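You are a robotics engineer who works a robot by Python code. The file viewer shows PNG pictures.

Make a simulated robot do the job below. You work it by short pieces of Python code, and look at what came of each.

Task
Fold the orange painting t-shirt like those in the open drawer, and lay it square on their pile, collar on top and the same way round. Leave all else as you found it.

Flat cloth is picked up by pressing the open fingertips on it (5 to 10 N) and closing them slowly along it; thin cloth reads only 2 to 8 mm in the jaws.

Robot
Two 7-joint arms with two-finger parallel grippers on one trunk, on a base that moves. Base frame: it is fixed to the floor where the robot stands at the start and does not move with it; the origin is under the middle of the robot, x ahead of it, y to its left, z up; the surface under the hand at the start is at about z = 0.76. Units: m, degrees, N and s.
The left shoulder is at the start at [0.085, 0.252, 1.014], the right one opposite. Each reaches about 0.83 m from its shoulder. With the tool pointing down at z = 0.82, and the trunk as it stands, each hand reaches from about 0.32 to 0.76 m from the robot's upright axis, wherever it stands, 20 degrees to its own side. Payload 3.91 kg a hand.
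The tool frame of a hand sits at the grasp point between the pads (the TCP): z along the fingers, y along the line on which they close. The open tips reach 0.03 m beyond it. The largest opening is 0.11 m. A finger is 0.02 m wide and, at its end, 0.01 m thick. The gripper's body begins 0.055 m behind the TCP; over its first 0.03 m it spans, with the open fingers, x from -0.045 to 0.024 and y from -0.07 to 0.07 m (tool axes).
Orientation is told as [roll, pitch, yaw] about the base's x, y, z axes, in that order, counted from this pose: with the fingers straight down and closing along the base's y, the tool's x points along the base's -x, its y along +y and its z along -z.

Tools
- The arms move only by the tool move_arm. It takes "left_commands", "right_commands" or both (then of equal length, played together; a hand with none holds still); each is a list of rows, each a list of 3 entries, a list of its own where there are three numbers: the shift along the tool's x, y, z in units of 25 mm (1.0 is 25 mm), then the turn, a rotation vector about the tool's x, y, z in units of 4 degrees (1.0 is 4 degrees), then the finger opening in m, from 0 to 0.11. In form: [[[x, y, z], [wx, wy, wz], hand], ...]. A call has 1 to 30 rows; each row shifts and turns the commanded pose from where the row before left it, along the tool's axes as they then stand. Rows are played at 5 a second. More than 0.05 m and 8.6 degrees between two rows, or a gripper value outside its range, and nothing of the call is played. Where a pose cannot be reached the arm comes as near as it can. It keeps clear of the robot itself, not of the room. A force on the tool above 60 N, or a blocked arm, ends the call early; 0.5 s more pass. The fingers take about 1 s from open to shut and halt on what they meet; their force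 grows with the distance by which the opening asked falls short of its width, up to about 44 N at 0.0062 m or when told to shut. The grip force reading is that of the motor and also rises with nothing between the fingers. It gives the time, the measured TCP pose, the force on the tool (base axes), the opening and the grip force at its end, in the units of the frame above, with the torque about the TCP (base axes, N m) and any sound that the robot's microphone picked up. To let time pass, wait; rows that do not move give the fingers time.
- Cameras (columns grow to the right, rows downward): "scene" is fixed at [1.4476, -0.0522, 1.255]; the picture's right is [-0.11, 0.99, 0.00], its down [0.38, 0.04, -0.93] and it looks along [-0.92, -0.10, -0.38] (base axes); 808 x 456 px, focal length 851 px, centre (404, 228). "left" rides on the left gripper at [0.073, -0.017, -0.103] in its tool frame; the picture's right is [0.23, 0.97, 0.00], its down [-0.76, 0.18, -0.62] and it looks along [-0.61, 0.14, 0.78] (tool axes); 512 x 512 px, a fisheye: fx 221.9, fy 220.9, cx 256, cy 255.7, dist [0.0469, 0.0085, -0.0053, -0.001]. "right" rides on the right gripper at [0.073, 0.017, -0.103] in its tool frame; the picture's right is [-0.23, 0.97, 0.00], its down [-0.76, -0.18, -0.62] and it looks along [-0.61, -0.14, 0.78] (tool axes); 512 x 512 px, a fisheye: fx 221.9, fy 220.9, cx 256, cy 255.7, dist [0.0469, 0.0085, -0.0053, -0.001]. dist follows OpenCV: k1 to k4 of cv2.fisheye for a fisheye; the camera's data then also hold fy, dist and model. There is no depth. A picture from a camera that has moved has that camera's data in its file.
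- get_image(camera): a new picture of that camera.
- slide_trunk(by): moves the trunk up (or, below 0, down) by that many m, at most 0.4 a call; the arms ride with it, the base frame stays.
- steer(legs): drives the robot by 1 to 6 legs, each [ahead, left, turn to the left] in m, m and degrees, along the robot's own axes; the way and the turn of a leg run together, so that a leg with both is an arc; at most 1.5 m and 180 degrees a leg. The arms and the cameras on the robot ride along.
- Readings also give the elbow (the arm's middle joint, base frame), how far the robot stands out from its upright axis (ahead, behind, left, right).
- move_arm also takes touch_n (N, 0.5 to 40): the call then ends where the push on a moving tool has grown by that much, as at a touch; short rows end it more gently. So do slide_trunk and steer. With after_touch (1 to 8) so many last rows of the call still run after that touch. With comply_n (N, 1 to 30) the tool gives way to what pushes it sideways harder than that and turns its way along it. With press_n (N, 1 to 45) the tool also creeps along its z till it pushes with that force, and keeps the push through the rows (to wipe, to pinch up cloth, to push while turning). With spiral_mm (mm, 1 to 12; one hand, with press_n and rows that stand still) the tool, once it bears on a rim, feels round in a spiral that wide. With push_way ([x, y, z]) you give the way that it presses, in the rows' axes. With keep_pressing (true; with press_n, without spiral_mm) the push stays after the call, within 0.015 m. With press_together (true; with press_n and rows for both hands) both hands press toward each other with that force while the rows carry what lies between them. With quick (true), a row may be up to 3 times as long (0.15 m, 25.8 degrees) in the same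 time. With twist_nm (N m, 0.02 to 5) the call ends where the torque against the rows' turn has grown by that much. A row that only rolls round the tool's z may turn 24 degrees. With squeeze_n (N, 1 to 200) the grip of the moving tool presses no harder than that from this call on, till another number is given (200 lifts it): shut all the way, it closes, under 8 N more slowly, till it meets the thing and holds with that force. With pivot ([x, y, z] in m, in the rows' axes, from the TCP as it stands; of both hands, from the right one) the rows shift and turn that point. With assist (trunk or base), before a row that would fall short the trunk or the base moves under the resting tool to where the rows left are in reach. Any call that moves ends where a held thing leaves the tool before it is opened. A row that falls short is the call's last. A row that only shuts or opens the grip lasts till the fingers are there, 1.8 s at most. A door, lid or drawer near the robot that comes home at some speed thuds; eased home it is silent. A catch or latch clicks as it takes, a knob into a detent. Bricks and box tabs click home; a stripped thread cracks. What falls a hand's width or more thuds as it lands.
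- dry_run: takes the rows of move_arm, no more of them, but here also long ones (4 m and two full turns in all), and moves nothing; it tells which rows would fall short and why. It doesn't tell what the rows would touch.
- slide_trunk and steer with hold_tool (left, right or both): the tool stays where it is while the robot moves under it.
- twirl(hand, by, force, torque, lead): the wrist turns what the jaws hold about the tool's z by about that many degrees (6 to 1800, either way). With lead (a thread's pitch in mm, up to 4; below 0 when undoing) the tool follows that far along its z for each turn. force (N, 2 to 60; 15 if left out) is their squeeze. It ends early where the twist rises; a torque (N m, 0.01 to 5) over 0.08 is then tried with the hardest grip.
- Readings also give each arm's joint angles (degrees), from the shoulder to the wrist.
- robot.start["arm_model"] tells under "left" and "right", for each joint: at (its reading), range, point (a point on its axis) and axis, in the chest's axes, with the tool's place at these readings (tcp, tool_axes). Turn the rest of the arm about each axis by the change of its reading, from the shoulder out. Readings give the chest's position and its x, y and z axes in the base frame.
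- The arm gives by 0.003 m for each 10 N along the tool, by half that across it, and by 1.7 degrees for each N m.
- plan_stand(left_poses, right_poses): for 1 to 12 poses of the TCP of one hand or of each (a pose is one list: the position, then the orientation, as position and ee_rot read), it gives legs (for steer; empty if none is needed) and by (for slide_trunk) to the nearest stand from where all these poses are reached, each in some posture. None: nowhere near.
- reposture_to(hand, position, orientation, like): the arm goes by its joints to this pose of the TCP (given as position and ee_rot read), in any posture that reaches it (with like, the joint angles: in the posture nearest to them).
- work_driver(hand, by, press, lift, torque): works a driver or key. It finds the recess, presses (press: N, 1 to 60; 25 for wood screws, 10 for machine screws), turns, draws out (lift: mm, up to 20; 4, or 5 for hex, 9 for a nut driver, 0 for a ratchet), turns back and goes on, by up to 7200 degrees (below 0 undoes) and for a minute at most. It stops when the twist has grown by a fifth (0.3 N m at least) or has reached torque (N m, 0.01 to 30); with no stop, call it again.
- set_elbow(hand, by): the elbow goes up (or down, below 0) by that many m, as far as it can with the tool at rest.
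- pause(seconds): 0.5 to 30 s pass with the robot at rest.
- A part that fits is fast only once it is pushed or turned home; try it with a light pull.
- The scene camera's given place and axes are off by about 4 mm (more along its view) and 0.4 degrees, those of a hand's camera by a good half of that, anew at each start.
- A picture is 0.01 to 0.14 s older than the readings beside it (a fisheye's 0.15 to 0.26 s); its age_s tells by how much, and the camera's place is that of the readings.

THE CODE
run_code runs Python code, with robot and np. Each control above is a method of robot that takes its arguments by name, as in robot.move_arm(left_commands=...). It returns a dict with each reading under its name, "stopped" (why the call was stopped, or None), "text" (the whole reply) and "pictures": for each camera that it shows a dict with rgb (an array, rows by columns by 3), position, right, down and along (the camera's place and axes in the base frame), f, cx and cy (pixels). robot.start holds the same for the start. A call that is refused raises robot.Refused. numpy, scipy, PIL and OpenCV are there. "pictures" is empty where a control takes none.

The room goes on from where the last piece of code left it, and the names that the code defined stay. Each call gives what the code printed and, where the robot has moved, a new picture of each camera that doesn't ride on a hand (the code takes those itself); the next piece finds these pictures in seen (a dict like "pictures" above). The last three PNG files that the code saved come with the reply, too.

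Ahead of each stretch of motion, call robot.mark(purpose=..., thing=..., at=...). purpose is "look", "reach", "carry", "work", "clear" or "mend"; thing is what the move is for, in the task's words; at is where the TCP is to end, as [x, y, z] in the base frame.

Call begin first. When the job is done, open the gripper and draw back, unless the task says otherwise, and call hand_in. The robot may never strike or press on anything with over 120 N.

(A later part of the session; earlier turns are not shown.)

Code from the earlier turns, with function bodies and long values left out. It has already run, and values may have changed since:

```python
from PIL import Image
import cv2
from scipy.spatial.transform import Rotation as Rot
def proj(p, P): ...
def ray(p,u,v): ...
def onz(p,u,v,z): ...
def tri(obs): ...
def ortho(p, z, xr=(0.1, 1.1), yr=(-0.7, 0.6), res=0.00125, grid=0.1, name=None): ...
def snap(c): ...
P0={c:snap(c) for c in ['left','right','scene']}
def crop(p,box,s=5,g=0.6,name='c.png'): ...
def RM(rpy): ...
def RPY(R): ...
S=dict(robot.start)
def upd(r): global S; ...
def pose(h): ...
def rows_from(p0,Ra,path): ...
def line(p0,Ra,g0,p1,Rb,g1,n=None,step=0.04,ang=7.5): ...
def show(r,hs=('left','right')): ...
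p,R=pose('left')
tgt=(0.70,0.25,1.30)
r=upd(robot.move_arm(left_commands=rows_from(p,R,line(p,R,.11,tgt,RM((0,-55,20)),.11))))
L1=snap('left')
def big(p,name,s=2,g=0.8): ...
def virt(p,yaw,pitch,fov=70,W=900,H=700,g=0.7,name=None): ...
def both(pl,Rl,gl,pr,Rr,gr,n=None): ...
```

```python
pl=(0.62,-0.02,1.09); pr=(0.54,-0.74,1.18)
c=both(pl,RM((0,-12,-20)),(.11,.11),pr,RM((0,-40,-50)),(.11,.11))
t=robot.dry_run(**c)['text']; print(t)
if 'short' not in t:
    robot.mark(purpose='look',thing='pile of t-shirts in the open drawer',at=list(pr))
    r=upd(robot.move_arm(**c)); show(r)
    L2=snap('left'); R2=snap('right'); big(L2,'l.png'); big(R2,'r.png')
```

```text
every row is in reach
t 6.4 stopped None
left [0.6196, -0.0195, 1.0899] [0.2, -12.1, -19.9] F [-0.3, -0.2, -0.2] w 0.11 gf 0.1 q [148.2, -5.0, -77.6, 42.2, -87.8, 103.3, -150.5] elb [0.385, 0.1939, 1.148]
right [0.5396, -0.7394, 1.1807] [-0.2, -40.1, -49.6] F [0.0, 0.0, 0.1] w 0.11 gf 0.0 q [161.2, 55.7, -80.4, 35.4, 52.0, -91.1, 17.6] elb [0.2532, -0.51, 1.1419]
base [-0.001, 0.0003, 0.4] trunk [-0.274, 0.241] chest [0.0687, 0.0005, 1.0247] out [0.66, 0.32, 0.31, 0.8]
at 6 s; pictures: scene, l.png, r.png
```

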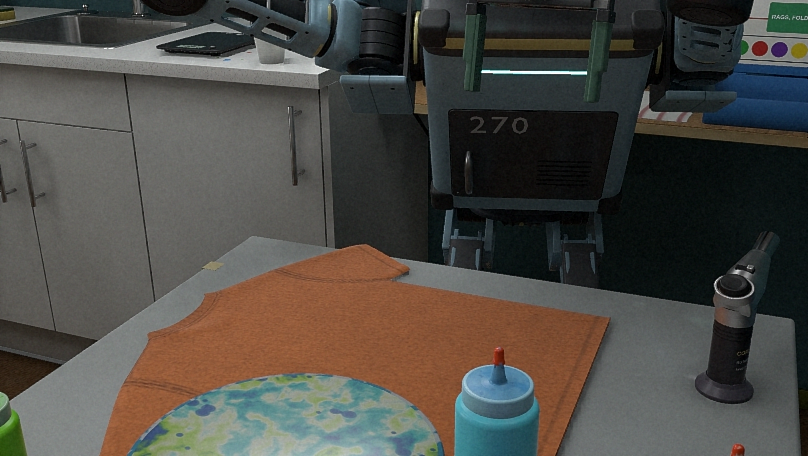

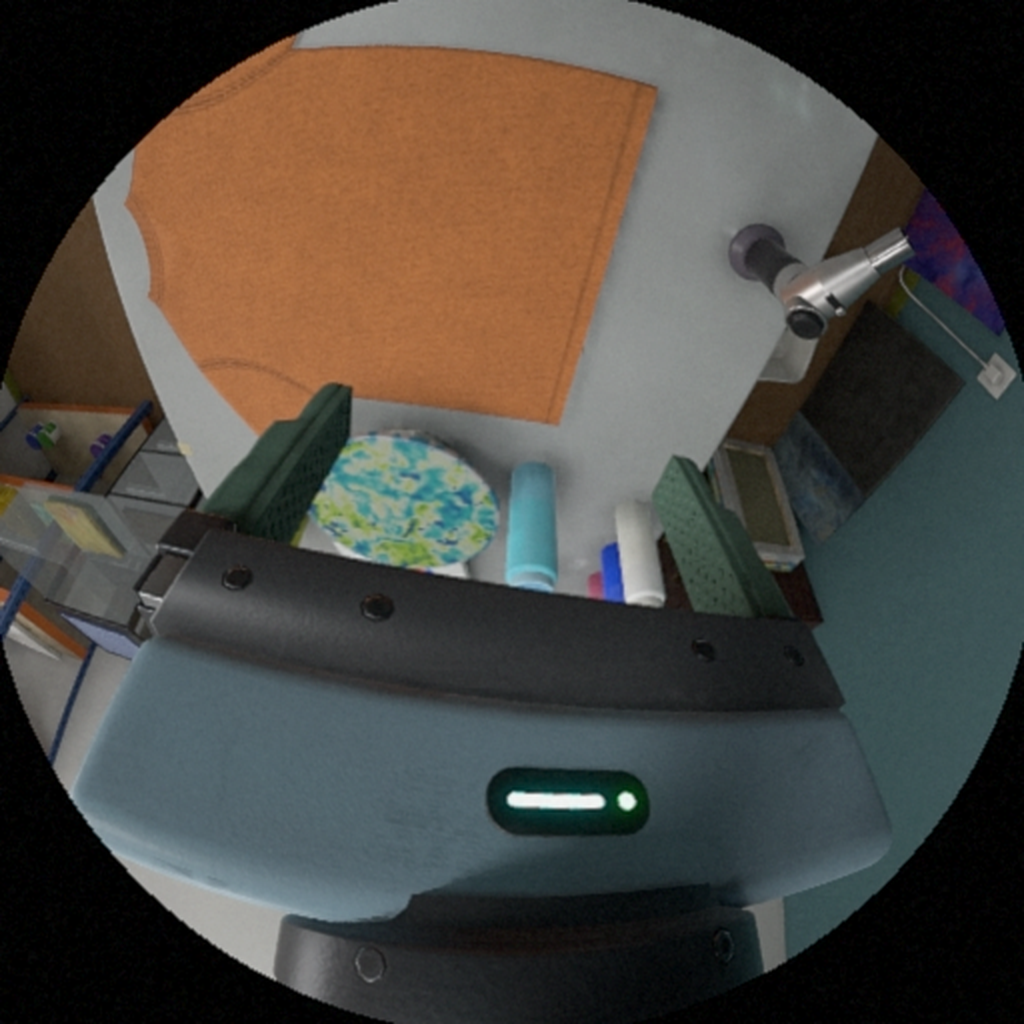

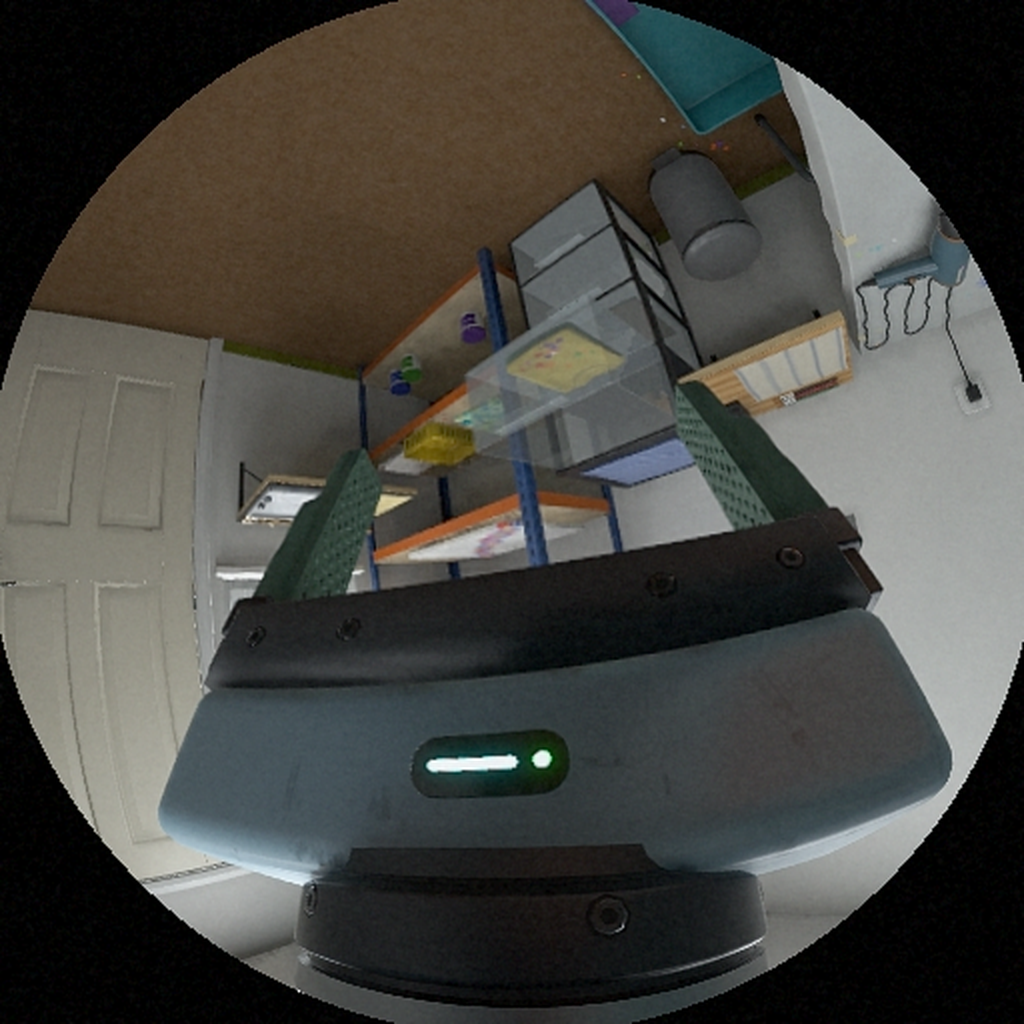

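```python
def avg(c,n=8):
    ps=[snap(c) for _ in range(n)]
    p=dict(ps[-1]); p['rgb']=np.mean([q['rgb'].astype(float) for q in ps],0).round().astype(np.uint8); return p
R2=avg('right'); L2=avg('left')
V1=virt(R2,-43,-28,45,1100,850,name='v1.png')
V2=virt(L2,-70,-17,35,1100,850,name='v2.png')
V3=virt(P0['right'],-58,-15,35,1100,850,name='v3.png')
```

```text
at 6 s; pictures: v1.png, v2.png, v3.png
```

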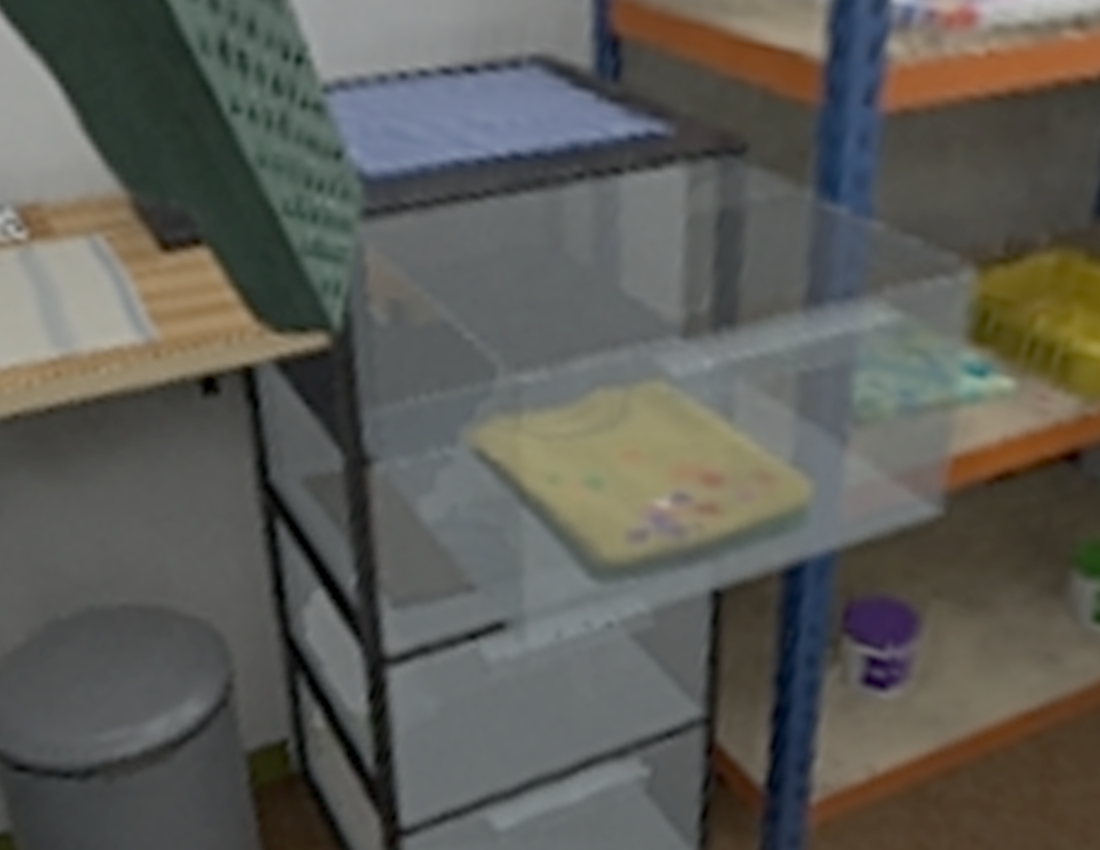

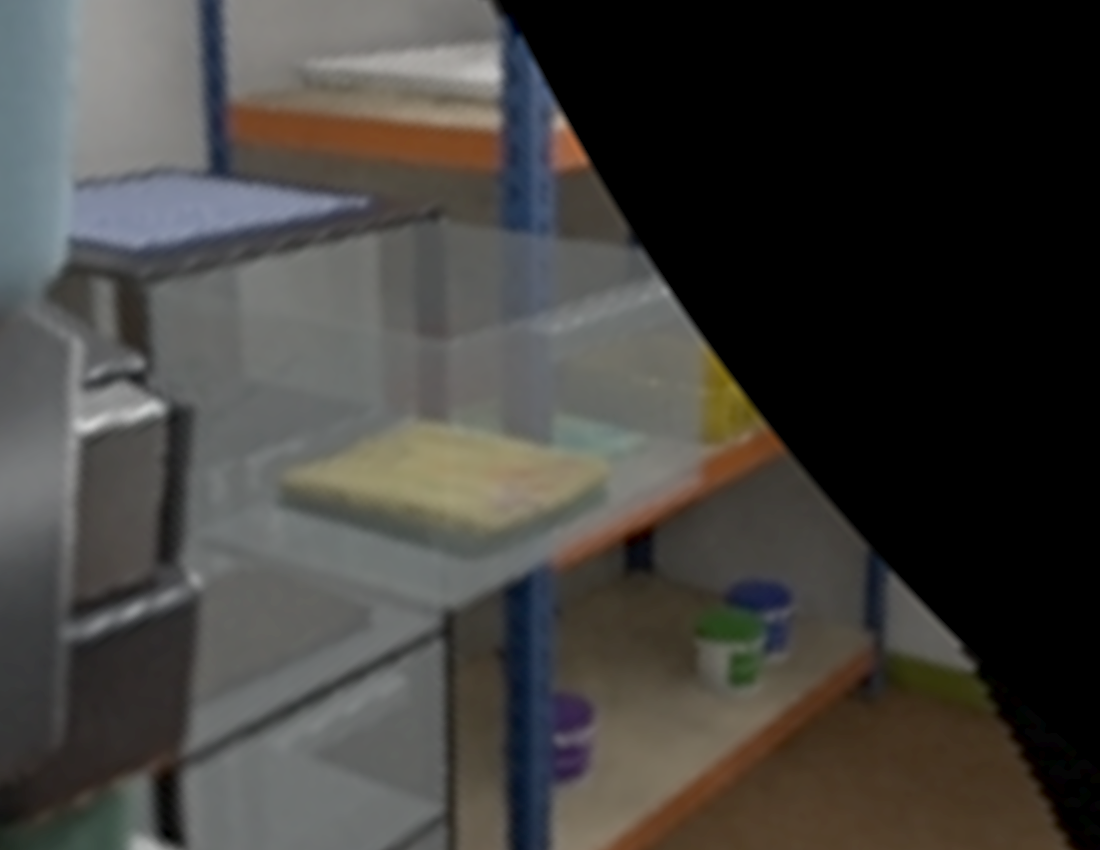

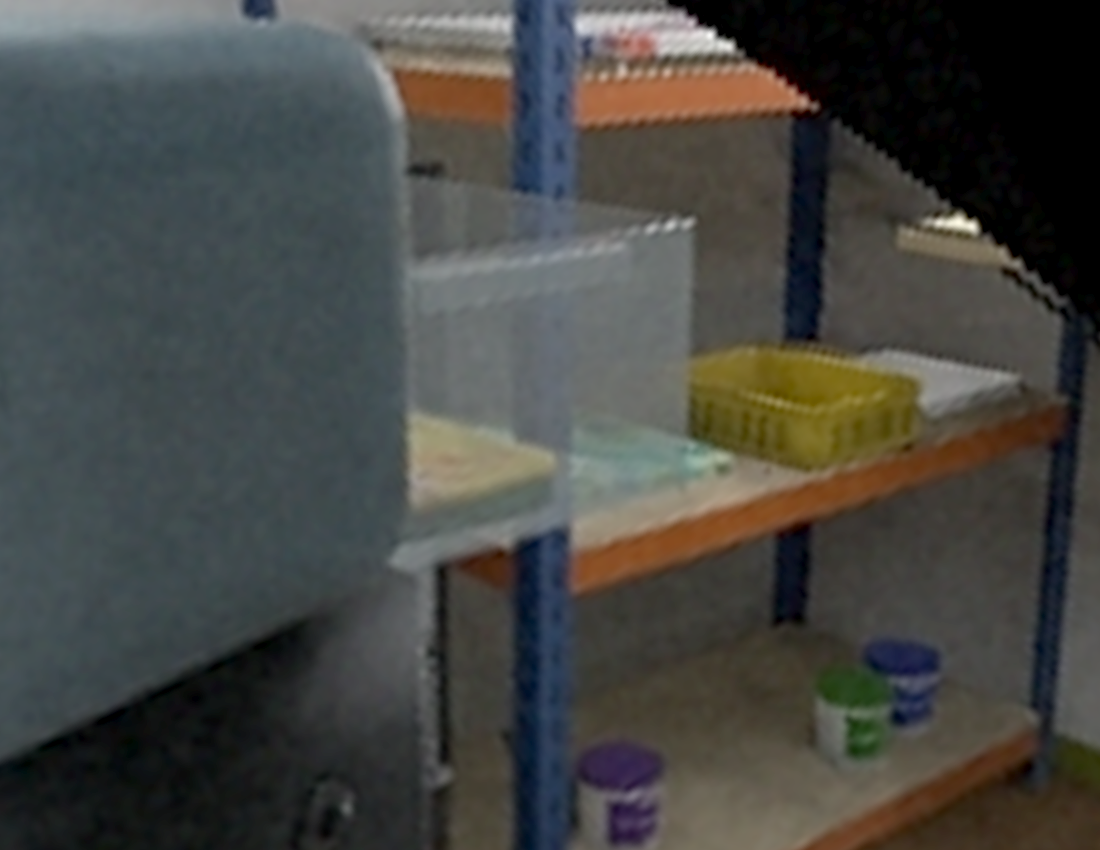

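```python
pts={'pile backL':[(V1,467,433),(V2,282,478)],'pile backR':[(V1,660,381),(V2,412,421)],
'pile frontL':[(V1,605,560),(V2,485,522)],'pile frontR':[(V1,815,485),(V2,612,468),(V3,558,458)],
'drawer top FR':[(V1,972,266),(V3,693,218)],'drawer top FL':[(V1,515,375),(V2,447,342)],'drawer bot FL':[(V1,525,640),(V2,452,608),(V3,398,572)],
'cart top FR':[(V1,745,148),(V2,443,212),(V3,443,168)],'drawer bot FR':[(V1,942,510),(V3,686,472)],'purple':[(V1,880,620),(V2,565,710),(V3,620,762)]}
Q={}
for k,o in pts.items():
    Q[k],e=tri(o); print(k,Q[k],e)
for z in (0.66,0.68,0.70,0.72):
    c=[onz(V1,*uv,z) for uv in [(467,433),(660,381),(815,485),(605,560)]]
    print(z,np.round(c,3).tolist(),[round(np.linalg.norm(c[i]-c[(i+1)%4]),3) for i in range(4)])
ortho(L2,0.763,xr=(0.2,1.2),yr=(-0.7,0.4),res=0.001,name='o1.png')
ortho(R2,Q['pile frontL'][2],xr=(0.7,1.5),yr=(-1.7,-0.9),res=0.001,name='o2.png');
```

```text
pile backL [ 1.2097 -1.2273  0.7057] [0.0019 0.0019]
pile backR [ 1.1752 -1.4173  0.7032] [0.004 0.004]
pile frontL [ 1.0048 -1.1777  0.708 ] [0.0038 0.0038]
pile frontR [ 0.9688 -1.3627  0.701 ] [0.0048 0.0042 0.0081]
drawer top FR [ 0.9329 -1.4831  0.8583] [0.0014 0.0014]
drawer top FL [ 1.0012 -1.097   0.8733] [0.0008 0.0008]
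drawer bot FL [ 0.9931 -1.1245  0.6703] [0.0215 0.0199 0.0404]
cart top FR [ 1.1996 -1.5437  0.8767] [0.0019 0.0035 0.0053]
drawer bot FR [ 0.911  -1.4472  0.6744] [0.0056 0.0056]
purple [ 1.1916 -1.8638  0.2015] [0.0091 0.0073 0.0145]
0.66 [[1.272, -1.279, 0.66], [1.227, -1.479, 0.66], [1.01, -1.429, 0.66], [1.049, -1.226, 0.66]] [np.float64(0.205), np.float64(0.223), np.float64(0.207), np.float64(0.229)]
0.68 [[1.243, -1.255, 0.68], [1.2, -1.448, 0.68], [0.99, -1.4, 0.68], [1.028, -1.205, 0.68]] [np.float64(0.197), np.float64(0.215), np.float64(0.199), np.float64(0.221)]
0.7 [[1.214, -1.232, 0.7], [1.173, -1.417, 0.7], [0.971, -1.372, 0.7], [1.008, -1.183, 0.7]] [np.float64(0.19), np.float64(0.207), np.float64(0.192), np.float64(0.213)]
0.72 [[1.186, -1.209, 0.72], [1.146, -1.387, 0.72], [0.951, -1.343, 0.72], [0.987, -1.162, 0.72]] [np.float64(0.183), np.float64(0.199), np.float64(0.184), np.float64(0.204)]
at 6 s; pictures: o1.png, o2.png
```

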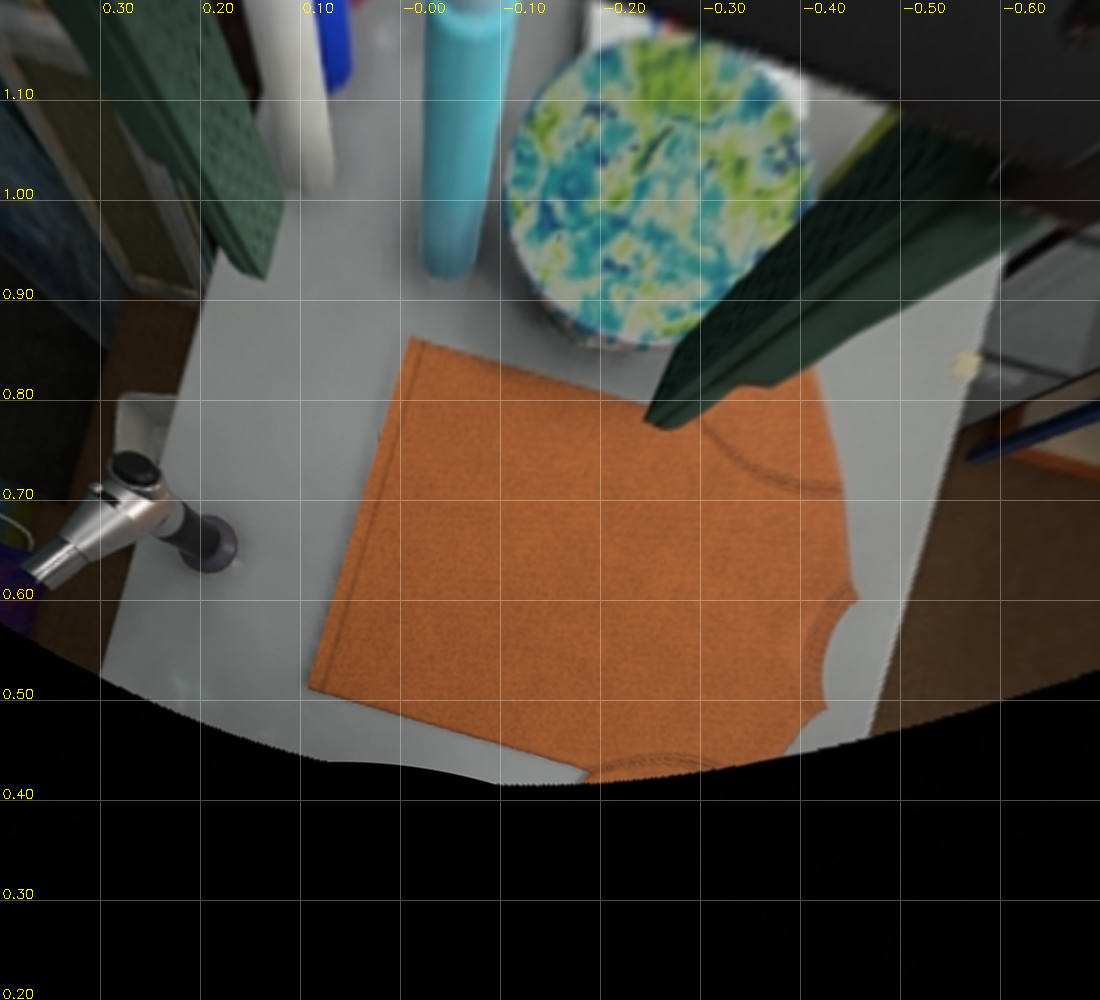

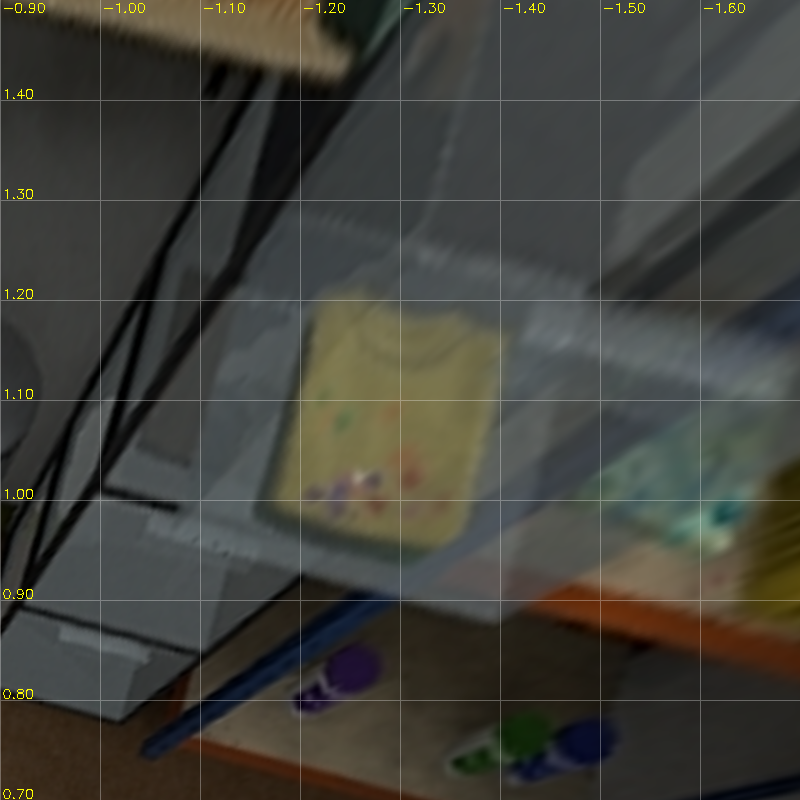

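```python
for nm,o in {'hemN':[(L2,657/2,88/2),(P0['left'],581/2,420/2),(P0['right'],988/2,384/2)],'hemF':[(L2,559/2,425/2)],'neckN':[(L2,125/2,203/2),(P0['left'],74/2,322/2),(P0['right'],447/2,449/2)],'neckF':[(L2,149/2,296/2),(P0['left'],76/2,413/2),(P0['right'],453/2,556/2)]}.items():
    print(nm,[onz(p_,u,v,0.762).round(4)[:2].tolist() for p_,u,v in o])
H=np.array([0.687,0.040,0]); YAW=-16.1
T_=np.array([np.cos(np.radians(YAW)),np.sin(np.radians(YAW)),0]); S_=np.array([T_[1],-T_[0],0]); Z_=np.array([0,0,1.])
def W(s,t,z): return H+s*S_+t*T_+z*Z_
def ST(P): d=np.asarray(P)-H; return np.array([d@S_,d@T_,d[2]])
def orthoF(p,z,Wf,sr,tr,res=0.001,grid=0.05,name=None,g=0.8):
    ss=np.arange(sr[0],sr[1],res); ts=np.arange(tr[1],tr[0],-res)
    TT,SS=np.meshgrid(ts,ss,indexing='ij')
    uv=proj(p,Wf(SS[...,None],TT[...,None],z)).astype(np.float32)
    im=cv2.remap(p['rgb'],uv[...,0],uv[...,1],cv2.INTER_CUBIC); im=np.ascontiguousarray((255*(im/255.)**g).astype(np.uint8))
    if grid:
        ov=im.copy()
        for t in np.arange(np.ceil(tr[0]/grid-1e-6)*grid,tr[1],grid):
            r=int(round((tr[1]-t)/res)); cv2.line(ov,(0,r),(im.shape[1],r),(255,255,255),1)
            for I in(im,ov): cv2.putText(I,f'{t:.2f}',(2,r-2),0,0.4,(255,255,0),1)
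        for s in np.arange(np.ceil(sr[0]/grid-1e-6)*grid,sr[1],grid):
            c=int(round((s-sr[0])/res)); cv2.line(ov,(c,0),(c,im.shape[0]),(255,255,255),1)
            for I in(im,ov): cv2.putText(I,f'{s:.2f}',(c+2,12),0,0.4,(255,255,0),1)
        im=cv2.addWeighted(im,0.75,ov,0.25,0)
    if name: Image.fromarray(im).save(name)
    return im
def oS(p,name=None,z=0.763,sr=(-0.1,0.6),tr=(-0.32,0.35),res=0.0007,**k): return orthoF(p,z,W,sr,tr,res,name=name,**k)
SC0=avg('scene')
oS(L2,'o1.png'); oS(P0['right'],'o2.png'); oS(SC0,'o3.png')
# disc: fit height so both views agree
def circ(P):
    A=np.c_[2*P[:,0],2*P[:,1],np.ones(len(P))]; s=np.linalg.lstsq(A,(P[:,:2]**2).sum(1),rcond=None)[0]; return s[:2],np.sqrt(s[2]+s[0]**2+s[1]**2)
for z in (0.82,0.84,0.86,0.88):
    a=np.array([onz(SC0,u/2,v/2,z) for u,v in [(255,910),(330,830),(450,770),(620,746),(760,775),(850,840),(886,910)]])
    b=np.array([onz(L2,u/2,v/2,z) for u,v in [(310,510),(345,443),(410,437),(470,465),(499,515),(470,558),(410,569),(345,553)]])
    print(z,circ(a),circ(b))
print('torch tip',tri([(L2,903/2,240/2),(SC0,1540/2,470/2)]))
```

```text
hemN [[0.513, 0.0931], [0.5179, 0.0902], [0.5159, 0.0896]]
hemF [[0.8649, -0.008]]
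neckN [[0.4925, -0.425], [0.4965, -0.4294], [0.4966, -0.4198]]
neckF [[0.6029, -0.4567], [0.6079, -0.4631], [0.6051, -0.4499]]
0.82 (array([ 0.89169419, -0.2113883 ]), np.float64(0.12846162242543713)) (array([ 0.94911196, -0.22473124]), np.float64(0.13667829185128305))
0.84 (array([ 0.91725308, -0.2040693 ]), np.float64(0.12255534093461085)) (array([ 0.92542649, -0.21235147]), np.float64(0.1290126557407234))
0.86 (array([ 0.94281197, -0.19675029]), np.float64(0.1166490594437854)) (array([ 0.90174102, -0.19997171]), np.float64(0.12134701963016127))
0.88 (array([ 0.96837085, -0.18943129]), np.float64(0.1107427779529653)) (array([ 0.87805555, -0.18759194]), np.float64(0.11368138351960612))
torch tip (array([0.5894, 0.2359, 0.9093]), array([0.0034, 0.0034]))
at 6 s; pictures: o1.png, o2.png, o3.png
```

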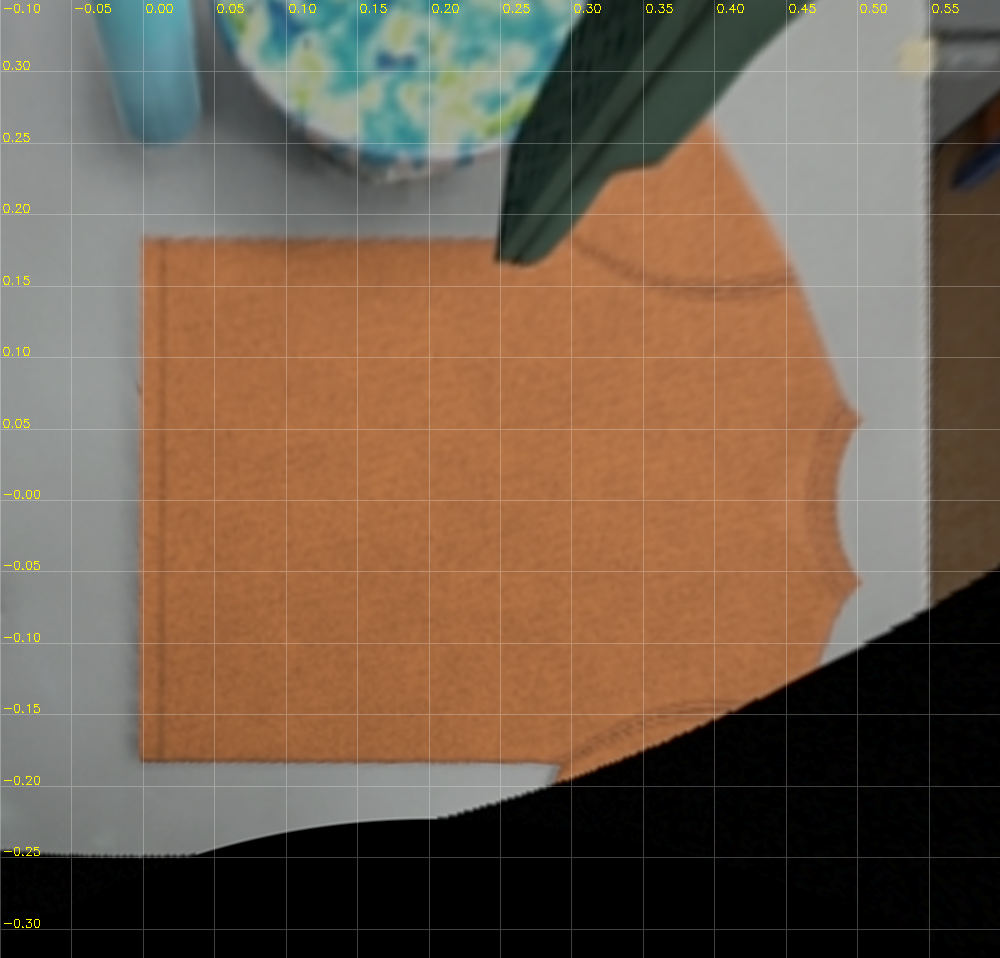

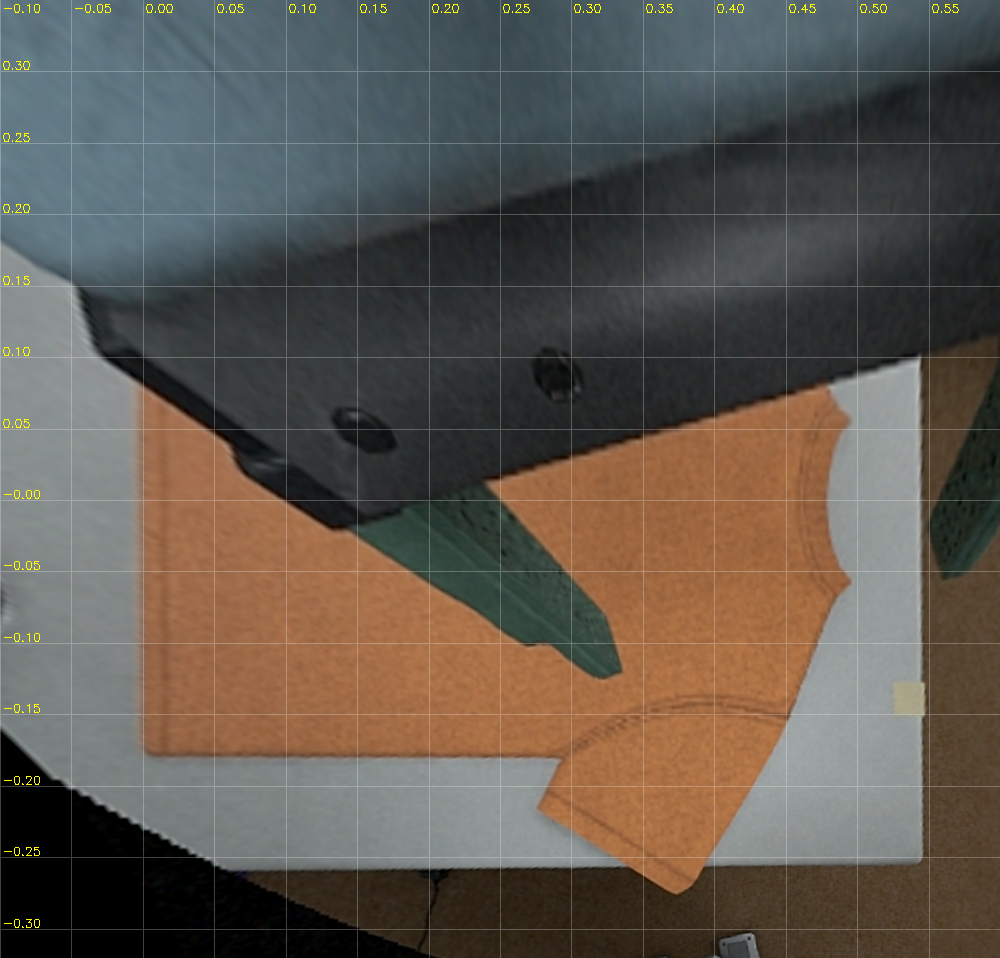

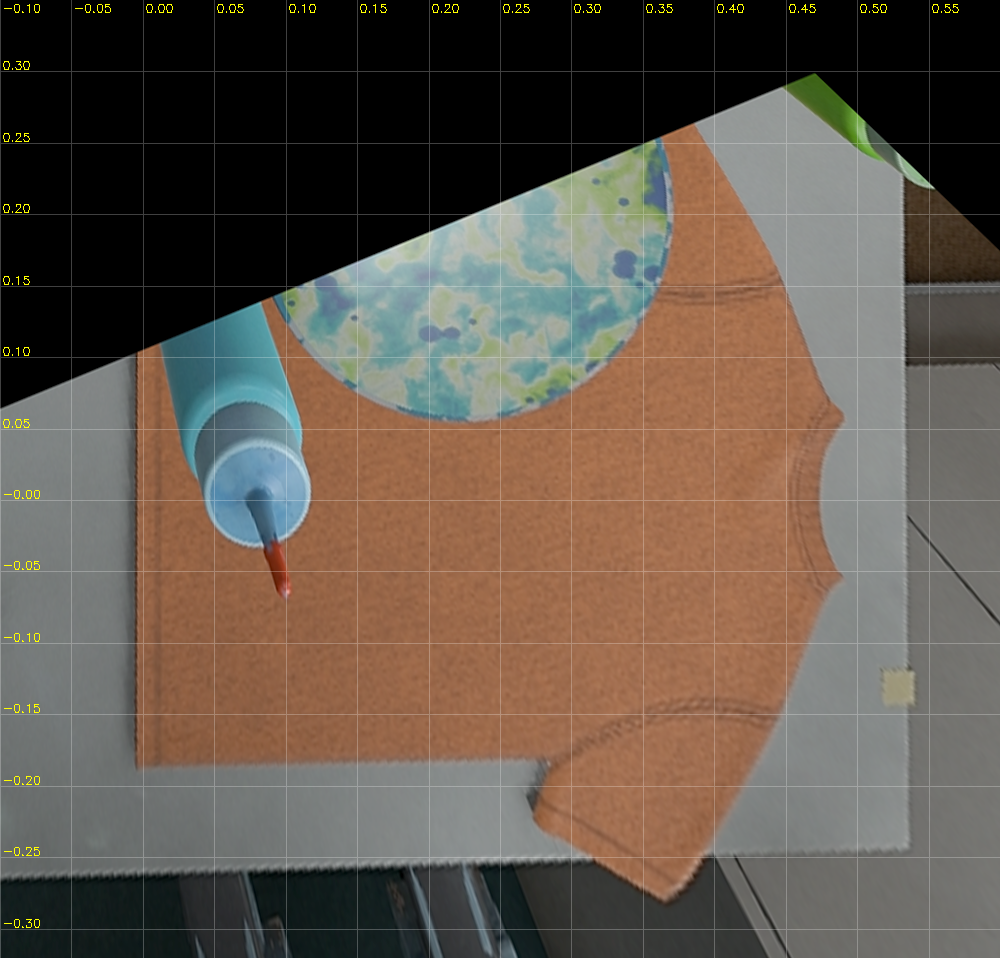

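```python
crop(SC0,(300,230,440,300),8,0.7,'c1.png')
crop(SC0,(520,290,640,456),6,0.7,'c2.png')
AM=robot.start['arm_model']
def fk(h,q,full=False):
    m=AM[h]; R=np.eye(3); t=np.zeros(3); pts=[];axs=[]
    for i in range(7):
        a=np.array(m['axis'][i]); a/=np.linalg.norm(a); c=np.array(m['point'][i])
        pts.append(R@c+t); axs.append(R@a)
        Ri=Rot.from_rotvec(a*np.radians(q[i]-m['at'][i])).as_matrix()
        t=R@(c-Ri@c)+t; R=R@Ri
    p=R@np.array(m['tcp'])+t; A=R@np.array(m['tool_axes']).T
    return (p,A,np.array(pts),np.array(axs)) if full else (p,A)
def chest(): return np.array(S['chest position']),np.array(S['chest axes']).T
for h in('left','right'):
    p_,A=fk(h,S[h+'_joint angles']); c,C=chest(); print(c+C@p_,RPY(C@A),S[h+'_position'],S[h+'_ee_rot'])
```

```text
[ 0.61964597 -0.01926897  1.09016936] [  0.25202777 -12.11598186 -19.99905125] [0.6196, -0.0195, 1.0899] [0.2, -12.1, -19.9]
[ 0.53967181 -0.73910157  1.18079608] [ -0.15137373 -40.08595147 -49.69146405] [0.5396, -0.7394, 1.1807] [-0.2, -40.1, -49.6]
at 6 s; pictures: c1.png, c2.png
```

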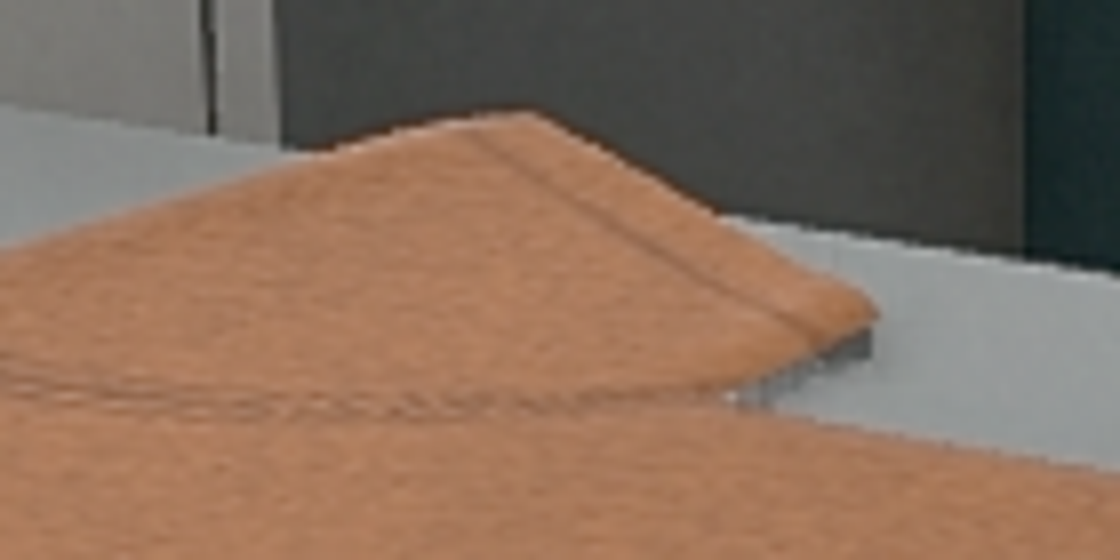

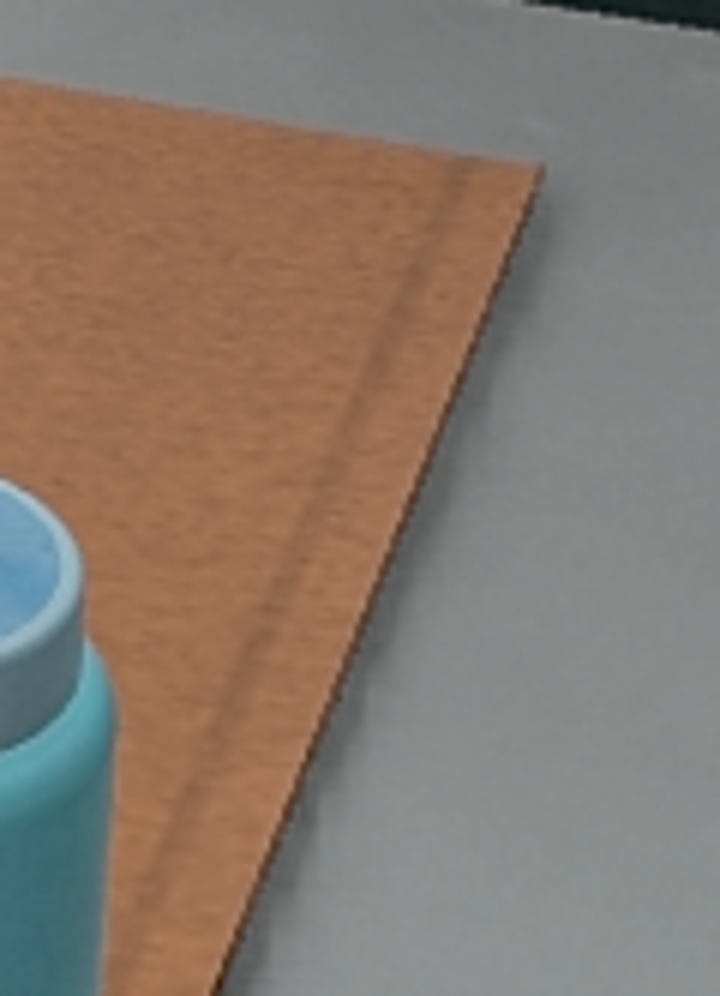

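```python
def base(): return np.array(S['robot x, y, heading'],float)
def Rz(a): return Rot.from_euler('z',a,degrees=True).as_matrix()
def equiv(path,stand):
    if stand is None: return path
    b=base(); Rr=Rz(b[2]-stand[2]); o=np.array([stand[0],stand[1],0]); c=np.array([b[0],b[1],0])
    return [(Rr@(p-o)+c,Rr@R,g) for p,R,g in path]
def stand_st(s,t,hd=None): P=W(s,t,0); return (P[0],P[1],YAW if hd is None else hd)
def Rt(yawrel,lean=0,side=0):
    # lean>0: fingers point toward +t ; side>0: fingers point toward +s
    return Rot.from_rotvec(S_*np.radians(lean)).as_matrix()@Rot.from_rotvec(-T_*np.radians(side)).as_matrix()@RM((0,0,YAW+yawrel))
print(ST(H+Rt(90,30)[:,2]),ST(H+Rt(90,0,30)[:,2]), ST([0,0,0]))
def tip(s,t,z,R): return W(s,t,z)-0.03*R[:,2]
def dry(h,path,stand=None):
    p,R=pose(h); d=robot.dry_run(**{h+'_commands':rows_from(p,R,equiv(path,stand))}); return d['text']
def arc(s,t0,tf,yr,lean1,n=6,g=0.0,zt=0.762,lean0=0):
    d=tf-t0; out=[]
    for a in np.linspace(0,1,n+1):
        R=Rt(yr,lean0+(lean1-lean0)*a); out.append((tip(s,tf-d*np.cos(np.pi*a),zt+abs(d)*0.85*np.sin(np.pi*a)+0.01*a,R),R,g))
    return out
for tr in (-0.65,-0.58,-0.53):
  for h,s,t0 in (('left',0.02,-0.143),('right',0.365,-0.2)):
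    for yr in (90,-90):
        path=[(W(s,t0,0.9),Rt(yr),0.04)]+arc(s,t0,-0.097,yr,-30)
        print(tr,h,yr,dry(h,path,stand_st(0.2,tr))[:230])
```

```text
[-6.92170257e-17  5.00000000e-01 -8.66025404e-01] [ 5.00000000e-01  2.83551597e-17 -8.66025404e-01] [ 0.22894633 -0.64896269  0.        ]
-0.65 left 90 every row is in reach
-0.65 left -90 left hand would fall short: row 1, 2, 3, 4, 5, 6, 7, 8 (row 1: joint 7 at its end (1 is at the shoulder); short by 0.137 m and 32.0 degrees; another posture of the arm reaches the last pose; with assist the robot looks for a place
-0.65 right 90 right hand would fall short: row 7, 8 (row 7: joint 6 at its end (1 is at the shoulder); short by 0.016 m and 2.0 degrees; no clear posture reaches the last pose from here; it does with the base 0.1 m ahead and 0.0 to the left; it
-0.65 right -90 right hand would fall short: row 7, 8 (row 7: joint 6 at its end (1 is at the shoulder); short by 0.016 m and 2.0 degrees; no clear posture reaches the last pose from here; it does with the base 0.1 m ahead and 0.0 to the left; it
-0.58 left 90 every row is in reach
-0.58 left -90 left hand would fall short: row 1, 2, 3, 4, 5, 6, 7, 8 (row 1: joint 6, 7 at its end (1 is at the shoulder); short by 0.105 m and 23.0 degrees; another posture of the arm reaches the last pose; with assist the robot looks for a pl
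-0.58 right 90 every row is in reach
-0.58 right -90 every row is in reach
-0.53 left 90 every row is in reach
-0.53 left -90 left hand would fall short: row 1, 2, 3, 4, 5, 6, 7, 8 (row 1: joint 6, 7 at its end (1 is at the shoulder); short by 0.06 m and 12.0 degrees; another posture of the arm reaches the last pose; with assist the robot looks for a pla
-0.53 right 90 every row is in reach
-0.53 right -90 right hand would fall short: row 1, 2 (row 1: joint 1, 7 at its end (1 is at the shoulder); short by 0.017 m and 1.0 degrees; another posture of the arm reaches the last pose; with assist the robot looks for a place from which the
at 6 s; pictures: scene
```

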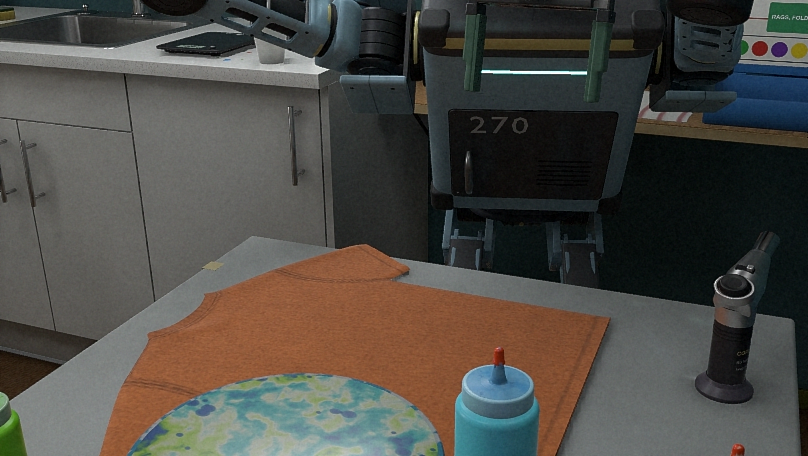

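```python
for sr,tr in ((0.2,-0.53),(0.2,-0.5),(0.2,-0.47)):
  for h,s,t0,t1,tn in (('left',0.02,0.143,0.16,-0.16),('right',0.375,0.215,0.24,-0.225)):
    yr=90
    path=[(W(s,tn,0.9),Rt(yr),0.04),(W(s,tn,0.79),Rt(yr),0.04)]+arc(s,tn+0.02,-0.097,yr,-30)+[(W(s,t1,0.88),Rt(yr),0.04),(W(s,t1,0.79),Rt(yr),0.04)]+arc(s,t0,0.097,yr,-0+30)
    print(tr,h,yr,dry(h,path,stand_st(sr,tr))[:230])
```

```text
-0.53 left 90 every row is in reach
-0.53 right 90 right hand would fall short: row 1, 2, 3, 10, 11, 12, 13 (row 1: joint 4 at its end (1 is at the shoulder); short by 0.08 m and 16.0 degrees; another posture of the arm reaches the last pose; with assist the robot looks for a plac
-0.5 left 90 every row is in reach
-0.5 right 90 right hand would fall short: row 1, 2, 3, 4, 10, 11 (row 1: joint 4 at its end (1 is at the shoulder); short by 0.148 m and 30.0 degrees; another posture of the arm reaches the last pose; with assist the robot looks for a place fr
-0.47 left 90 left hand would fall short: row 1, 2, 3 (row 1: joint 4 at its end (1 is at the shoulder); short by 0.012 m and 3.0 degrees; another posture of the arm reaches the last pose; with assist the robot looks for a place from which the 
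-0.47 right 90 right hand would fall short: row 1, 2, 3, 4, 5 (row 1: joint 4 at its end (1 is at the shoulder); short by 0.186 m and 38.0 degrees; another posture of the arm reaches the last pose; with assist the robot looks for a place from wh
at 6 s; pictures: scene
```

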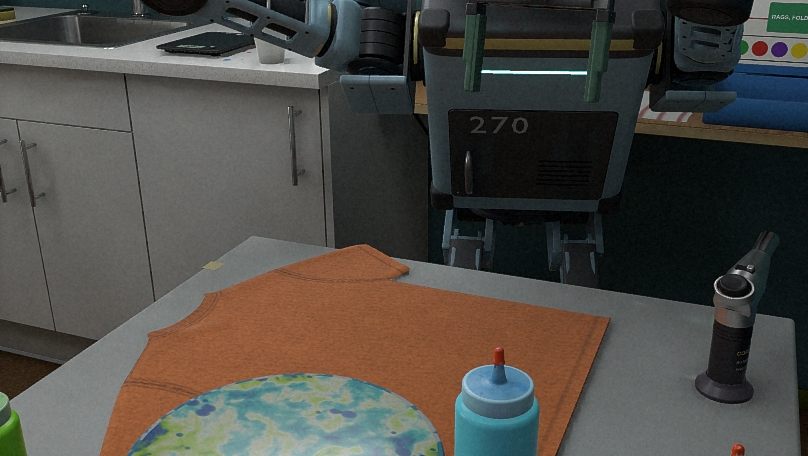

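```python
for lean in (-20,-25,-30):
  for h,s,tn,yr in (('left',0.02,-0.16,90),('right',0.365,-0.225,90),('right',0.365,-0.225,-90)):
    path=[(W(s,tn,0.87),Rt(yr),0.04),(W(s,tn,0.79),Rt(yr),0.04)]+arc(s,tn+0.018,-0.097,yr,lean)
    path+=[(path[-1][0]+0.03*T_+0.06*Z_,Rt(yr,lean/2),0.04)]
    print(lean,h,yr,dry(h,path)[:200])
```

```text
-20 left 90 left hand would fall short: row 8, 9, 10 (row 8: the arm would meet the robot's body; short by 0.003 m and 0.0 degrees; no clear posture reaches the last pose from here; it does with the base 0.1 m ah
-20 right 90 every row is in reach
-20 right -90 right hand would fall short: row 1, 2, 3 (row 1: joint 1, 7 at its end (1 is at the shoulder); short by 0.017 m and 2.0 degrees; another posture of the arm reaches the last pose; with assist the robot
-25 left 90 left hand would fall short: row 8, 9, 10 (row 8: the arm is stretched; short by 0.015 m and 3.0 degrees; no clear posture reaches the last pose from here; it does with the base 0.1 m ahead and 0.0 to 
-25 right 90 every row is in reach
-25 right -90 right hand would fall short: row 1, 2, 3 (row 1: joint 1, 7 at its end (1 is at the shoulder); short by 0.017 m and 2.0 degrees; another posture of the arm reaches the last pose; with assist the robot
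-30 left 90 left hand would fall short: row 8, 9, 10 (row 8: the arm is stretched; short by 0.023 m and 5.0 degrees; no clear posture reaches the last pose from here; it does with the base 0.1 m ahead and 0.0 to 
-30 right 90 every row is in reach
-30 right -90 right hand would fall short: row 1, 2, 3 (row 1: joint 1, 7 at its end (1 is at the shoulder); short by 0.017 m and 2.0 degrees; another posture of the arm reaches the last pose; with assist the robot
at 6 s; pictures: scene
```

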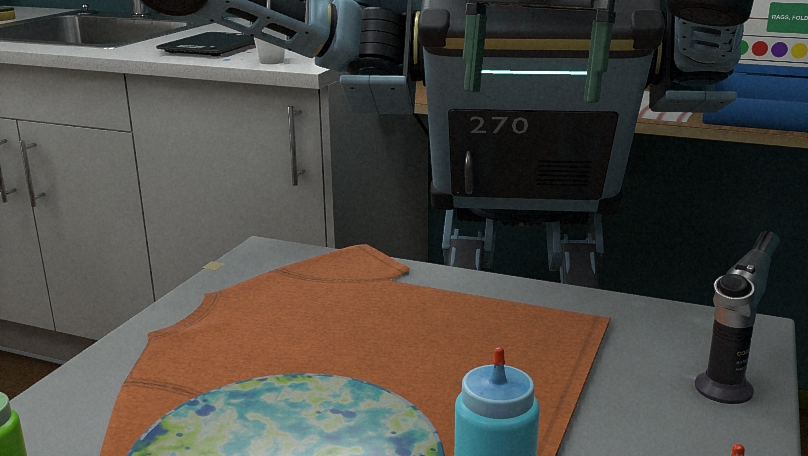

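```python
for st in ((0.2,-0.60),(0.17,-0.59),(0.17,-0.61)):
 for lean in (-30,-40):
  for h,s,tn,yr in (('left',0.02,-0.16,90),('right',0.365,-0.225,90)):
    path=[(W(s,tn,0.85),Rt(yr),0.04),(W(s,tn,0.79),Rt(yr),0.04)]+arc(s,tn+0.018,-0.097,yr,lean)
    path+=[(path[-1][0]+0.03*T_+0.06*Z_,Rt(yr,lean/2),0.04)]
    print(st,lean,h,yr,dry(h,path,stand_st(*st))[:150])
```

```text
(0.2, -0.6) -30 left 90 every row is in reach
(0.2, -0.6) -30 right 90 right hand would fall short: row 9 (row 9: joint 6 at its end (1 is at the shoulder); short by 0.01 m and 1.0 degrees; another posture of the arm reac
(0.2, -0.6) -40 left 90 every row is in reach
(0.2, -0.6) -40 right 90 right hand would fall short: row 8, 9, 10 (row 8: joint 6 at its end (1 is at the shoulder); short by 0.003 m and 0.0 degrees; the last pose is in rea
(0.17, -0.59) -30 left 90 every row is in reach
(0.17, -0.59) -30 right 90 every row is in reach
(0.17, -0.59) -40 left 90 every row is in reach
(0.17, -0.59) -40 right 90 right hand would fall short: row 9, 10 (row 9: joint 3, 6 at its end (1 is at the shoulder); short by 0.033 m and 4.0 degrees; another posture of the 
(0.17, -0.61) -30 left 90 every row is in reach
(0.17, -0.61) -30 right 90 right hand would fall short: row 9, 10 (row 9: joint 6 at its end (1 is at the shoulder); short by 0.019 m and 2.0 degrees; another posture of the arm
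(0.17, -0.61) -40 left 90 every row is in reach
(0.17, -0.61) -40 right 90 right hand would fall short: row 8, 9, 10 (row 8: joint 6 at its end (1 is at the shoulder); short by 0.008 m and 1.0 degrees; no clear posture reache
at 6 s; pictures: scene
```

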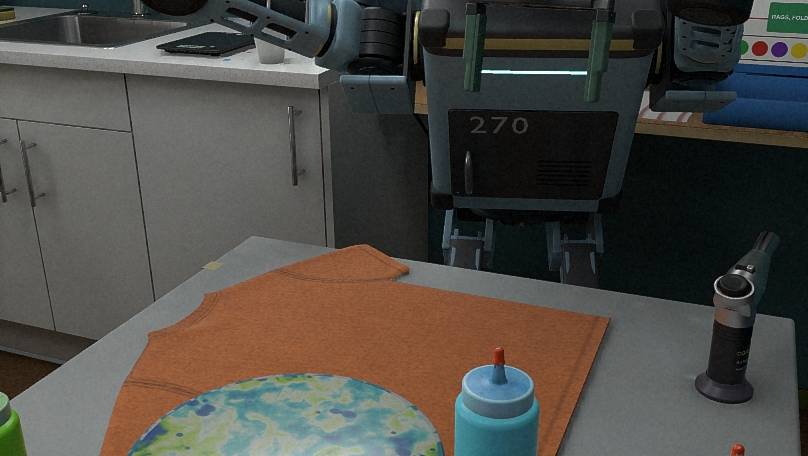

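```python
def leg(frm,to):
    th=np.radians(to[2]-frm[2]); D=(Rz(-frm[2])@np.array([to[0]-frm[0],to[1]-frm[1],0]))[:2]
    V=np.eye(2) if abs(th)<1e-6 else np.array([[np.sin(th),-(1-np.cos(th))],[1-np.cos(th),np.sin(th)]])/th
    v=np.linalg.solve(V,D); return [float(v[0]),float(v[1]),float(np.degrees(th))]
st=stand_st(0.175,-0.59); lg=leg(base(),st); print(st,lg)
robot.mark(purpose='reach',thing='near side of the orange t-shirt',at=W(0.02,-0.16,0.79).tolist())
r=upd(robot.steer(legs=[lg])); show(r); print(r['text'][:300])
L3=avg('left',4); R3=avg('right',4); oS(L3,'o1.png'); big(R3,'r.png')
```

```text
(np.float64(0.07161023471910355), np.float64(0.03547929347082396), -16.1) [0.06735752753411756, 0.04492180991921507, -16.5]
t 8.1 stopped None
left [0.6611, -0.1598, 1.0899] [0.2, -12.1, -36.4] F [-0.2, 0.1, -0.8] w 0.11 gf 0.1 q [148.2, -4.9, -77.6, 42.3, -87.8, 103.3, -150.4] elb [0.4971, 0.112, 1.148]
right [0.381, -0.8276, 1.18] [-0.2, -40.1, -66.1] F [0.2, 0.2, -0.1] w 0.11 gf 0.0 q [161.1, 55.7, -80.4, 35.5, 52.0, -91.0, 17.6] elb [0.1711, -0.526, 1.1421]
base [0.0695, 0.0345, -16.6] trunk [-0.273, 0.242] chest [0.1387, 0.0154, 1.0248] out [0.66, 0.32, 0.31, 0.8]
time_s: 8.1
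left_position: [0.6611, -0.1598, 1.0899]
left_ee_rot: [0.2, -12.1, -36.4]
left_ft_force: [-0.2, 0.1, -0.8]
left_ft_torque: [-0.03, -0.06, 0.0]
left_grip_width: 0.11
left_grasp_force: 0.1
left_joint angles: [148.2, -4.9, -77.6, 42.3, -87.8, 103.3, -150.4]
left_elbow: [0.4971, 0.112, 1.148
at 8 s; pictures: scene, o1.png, r.png
```

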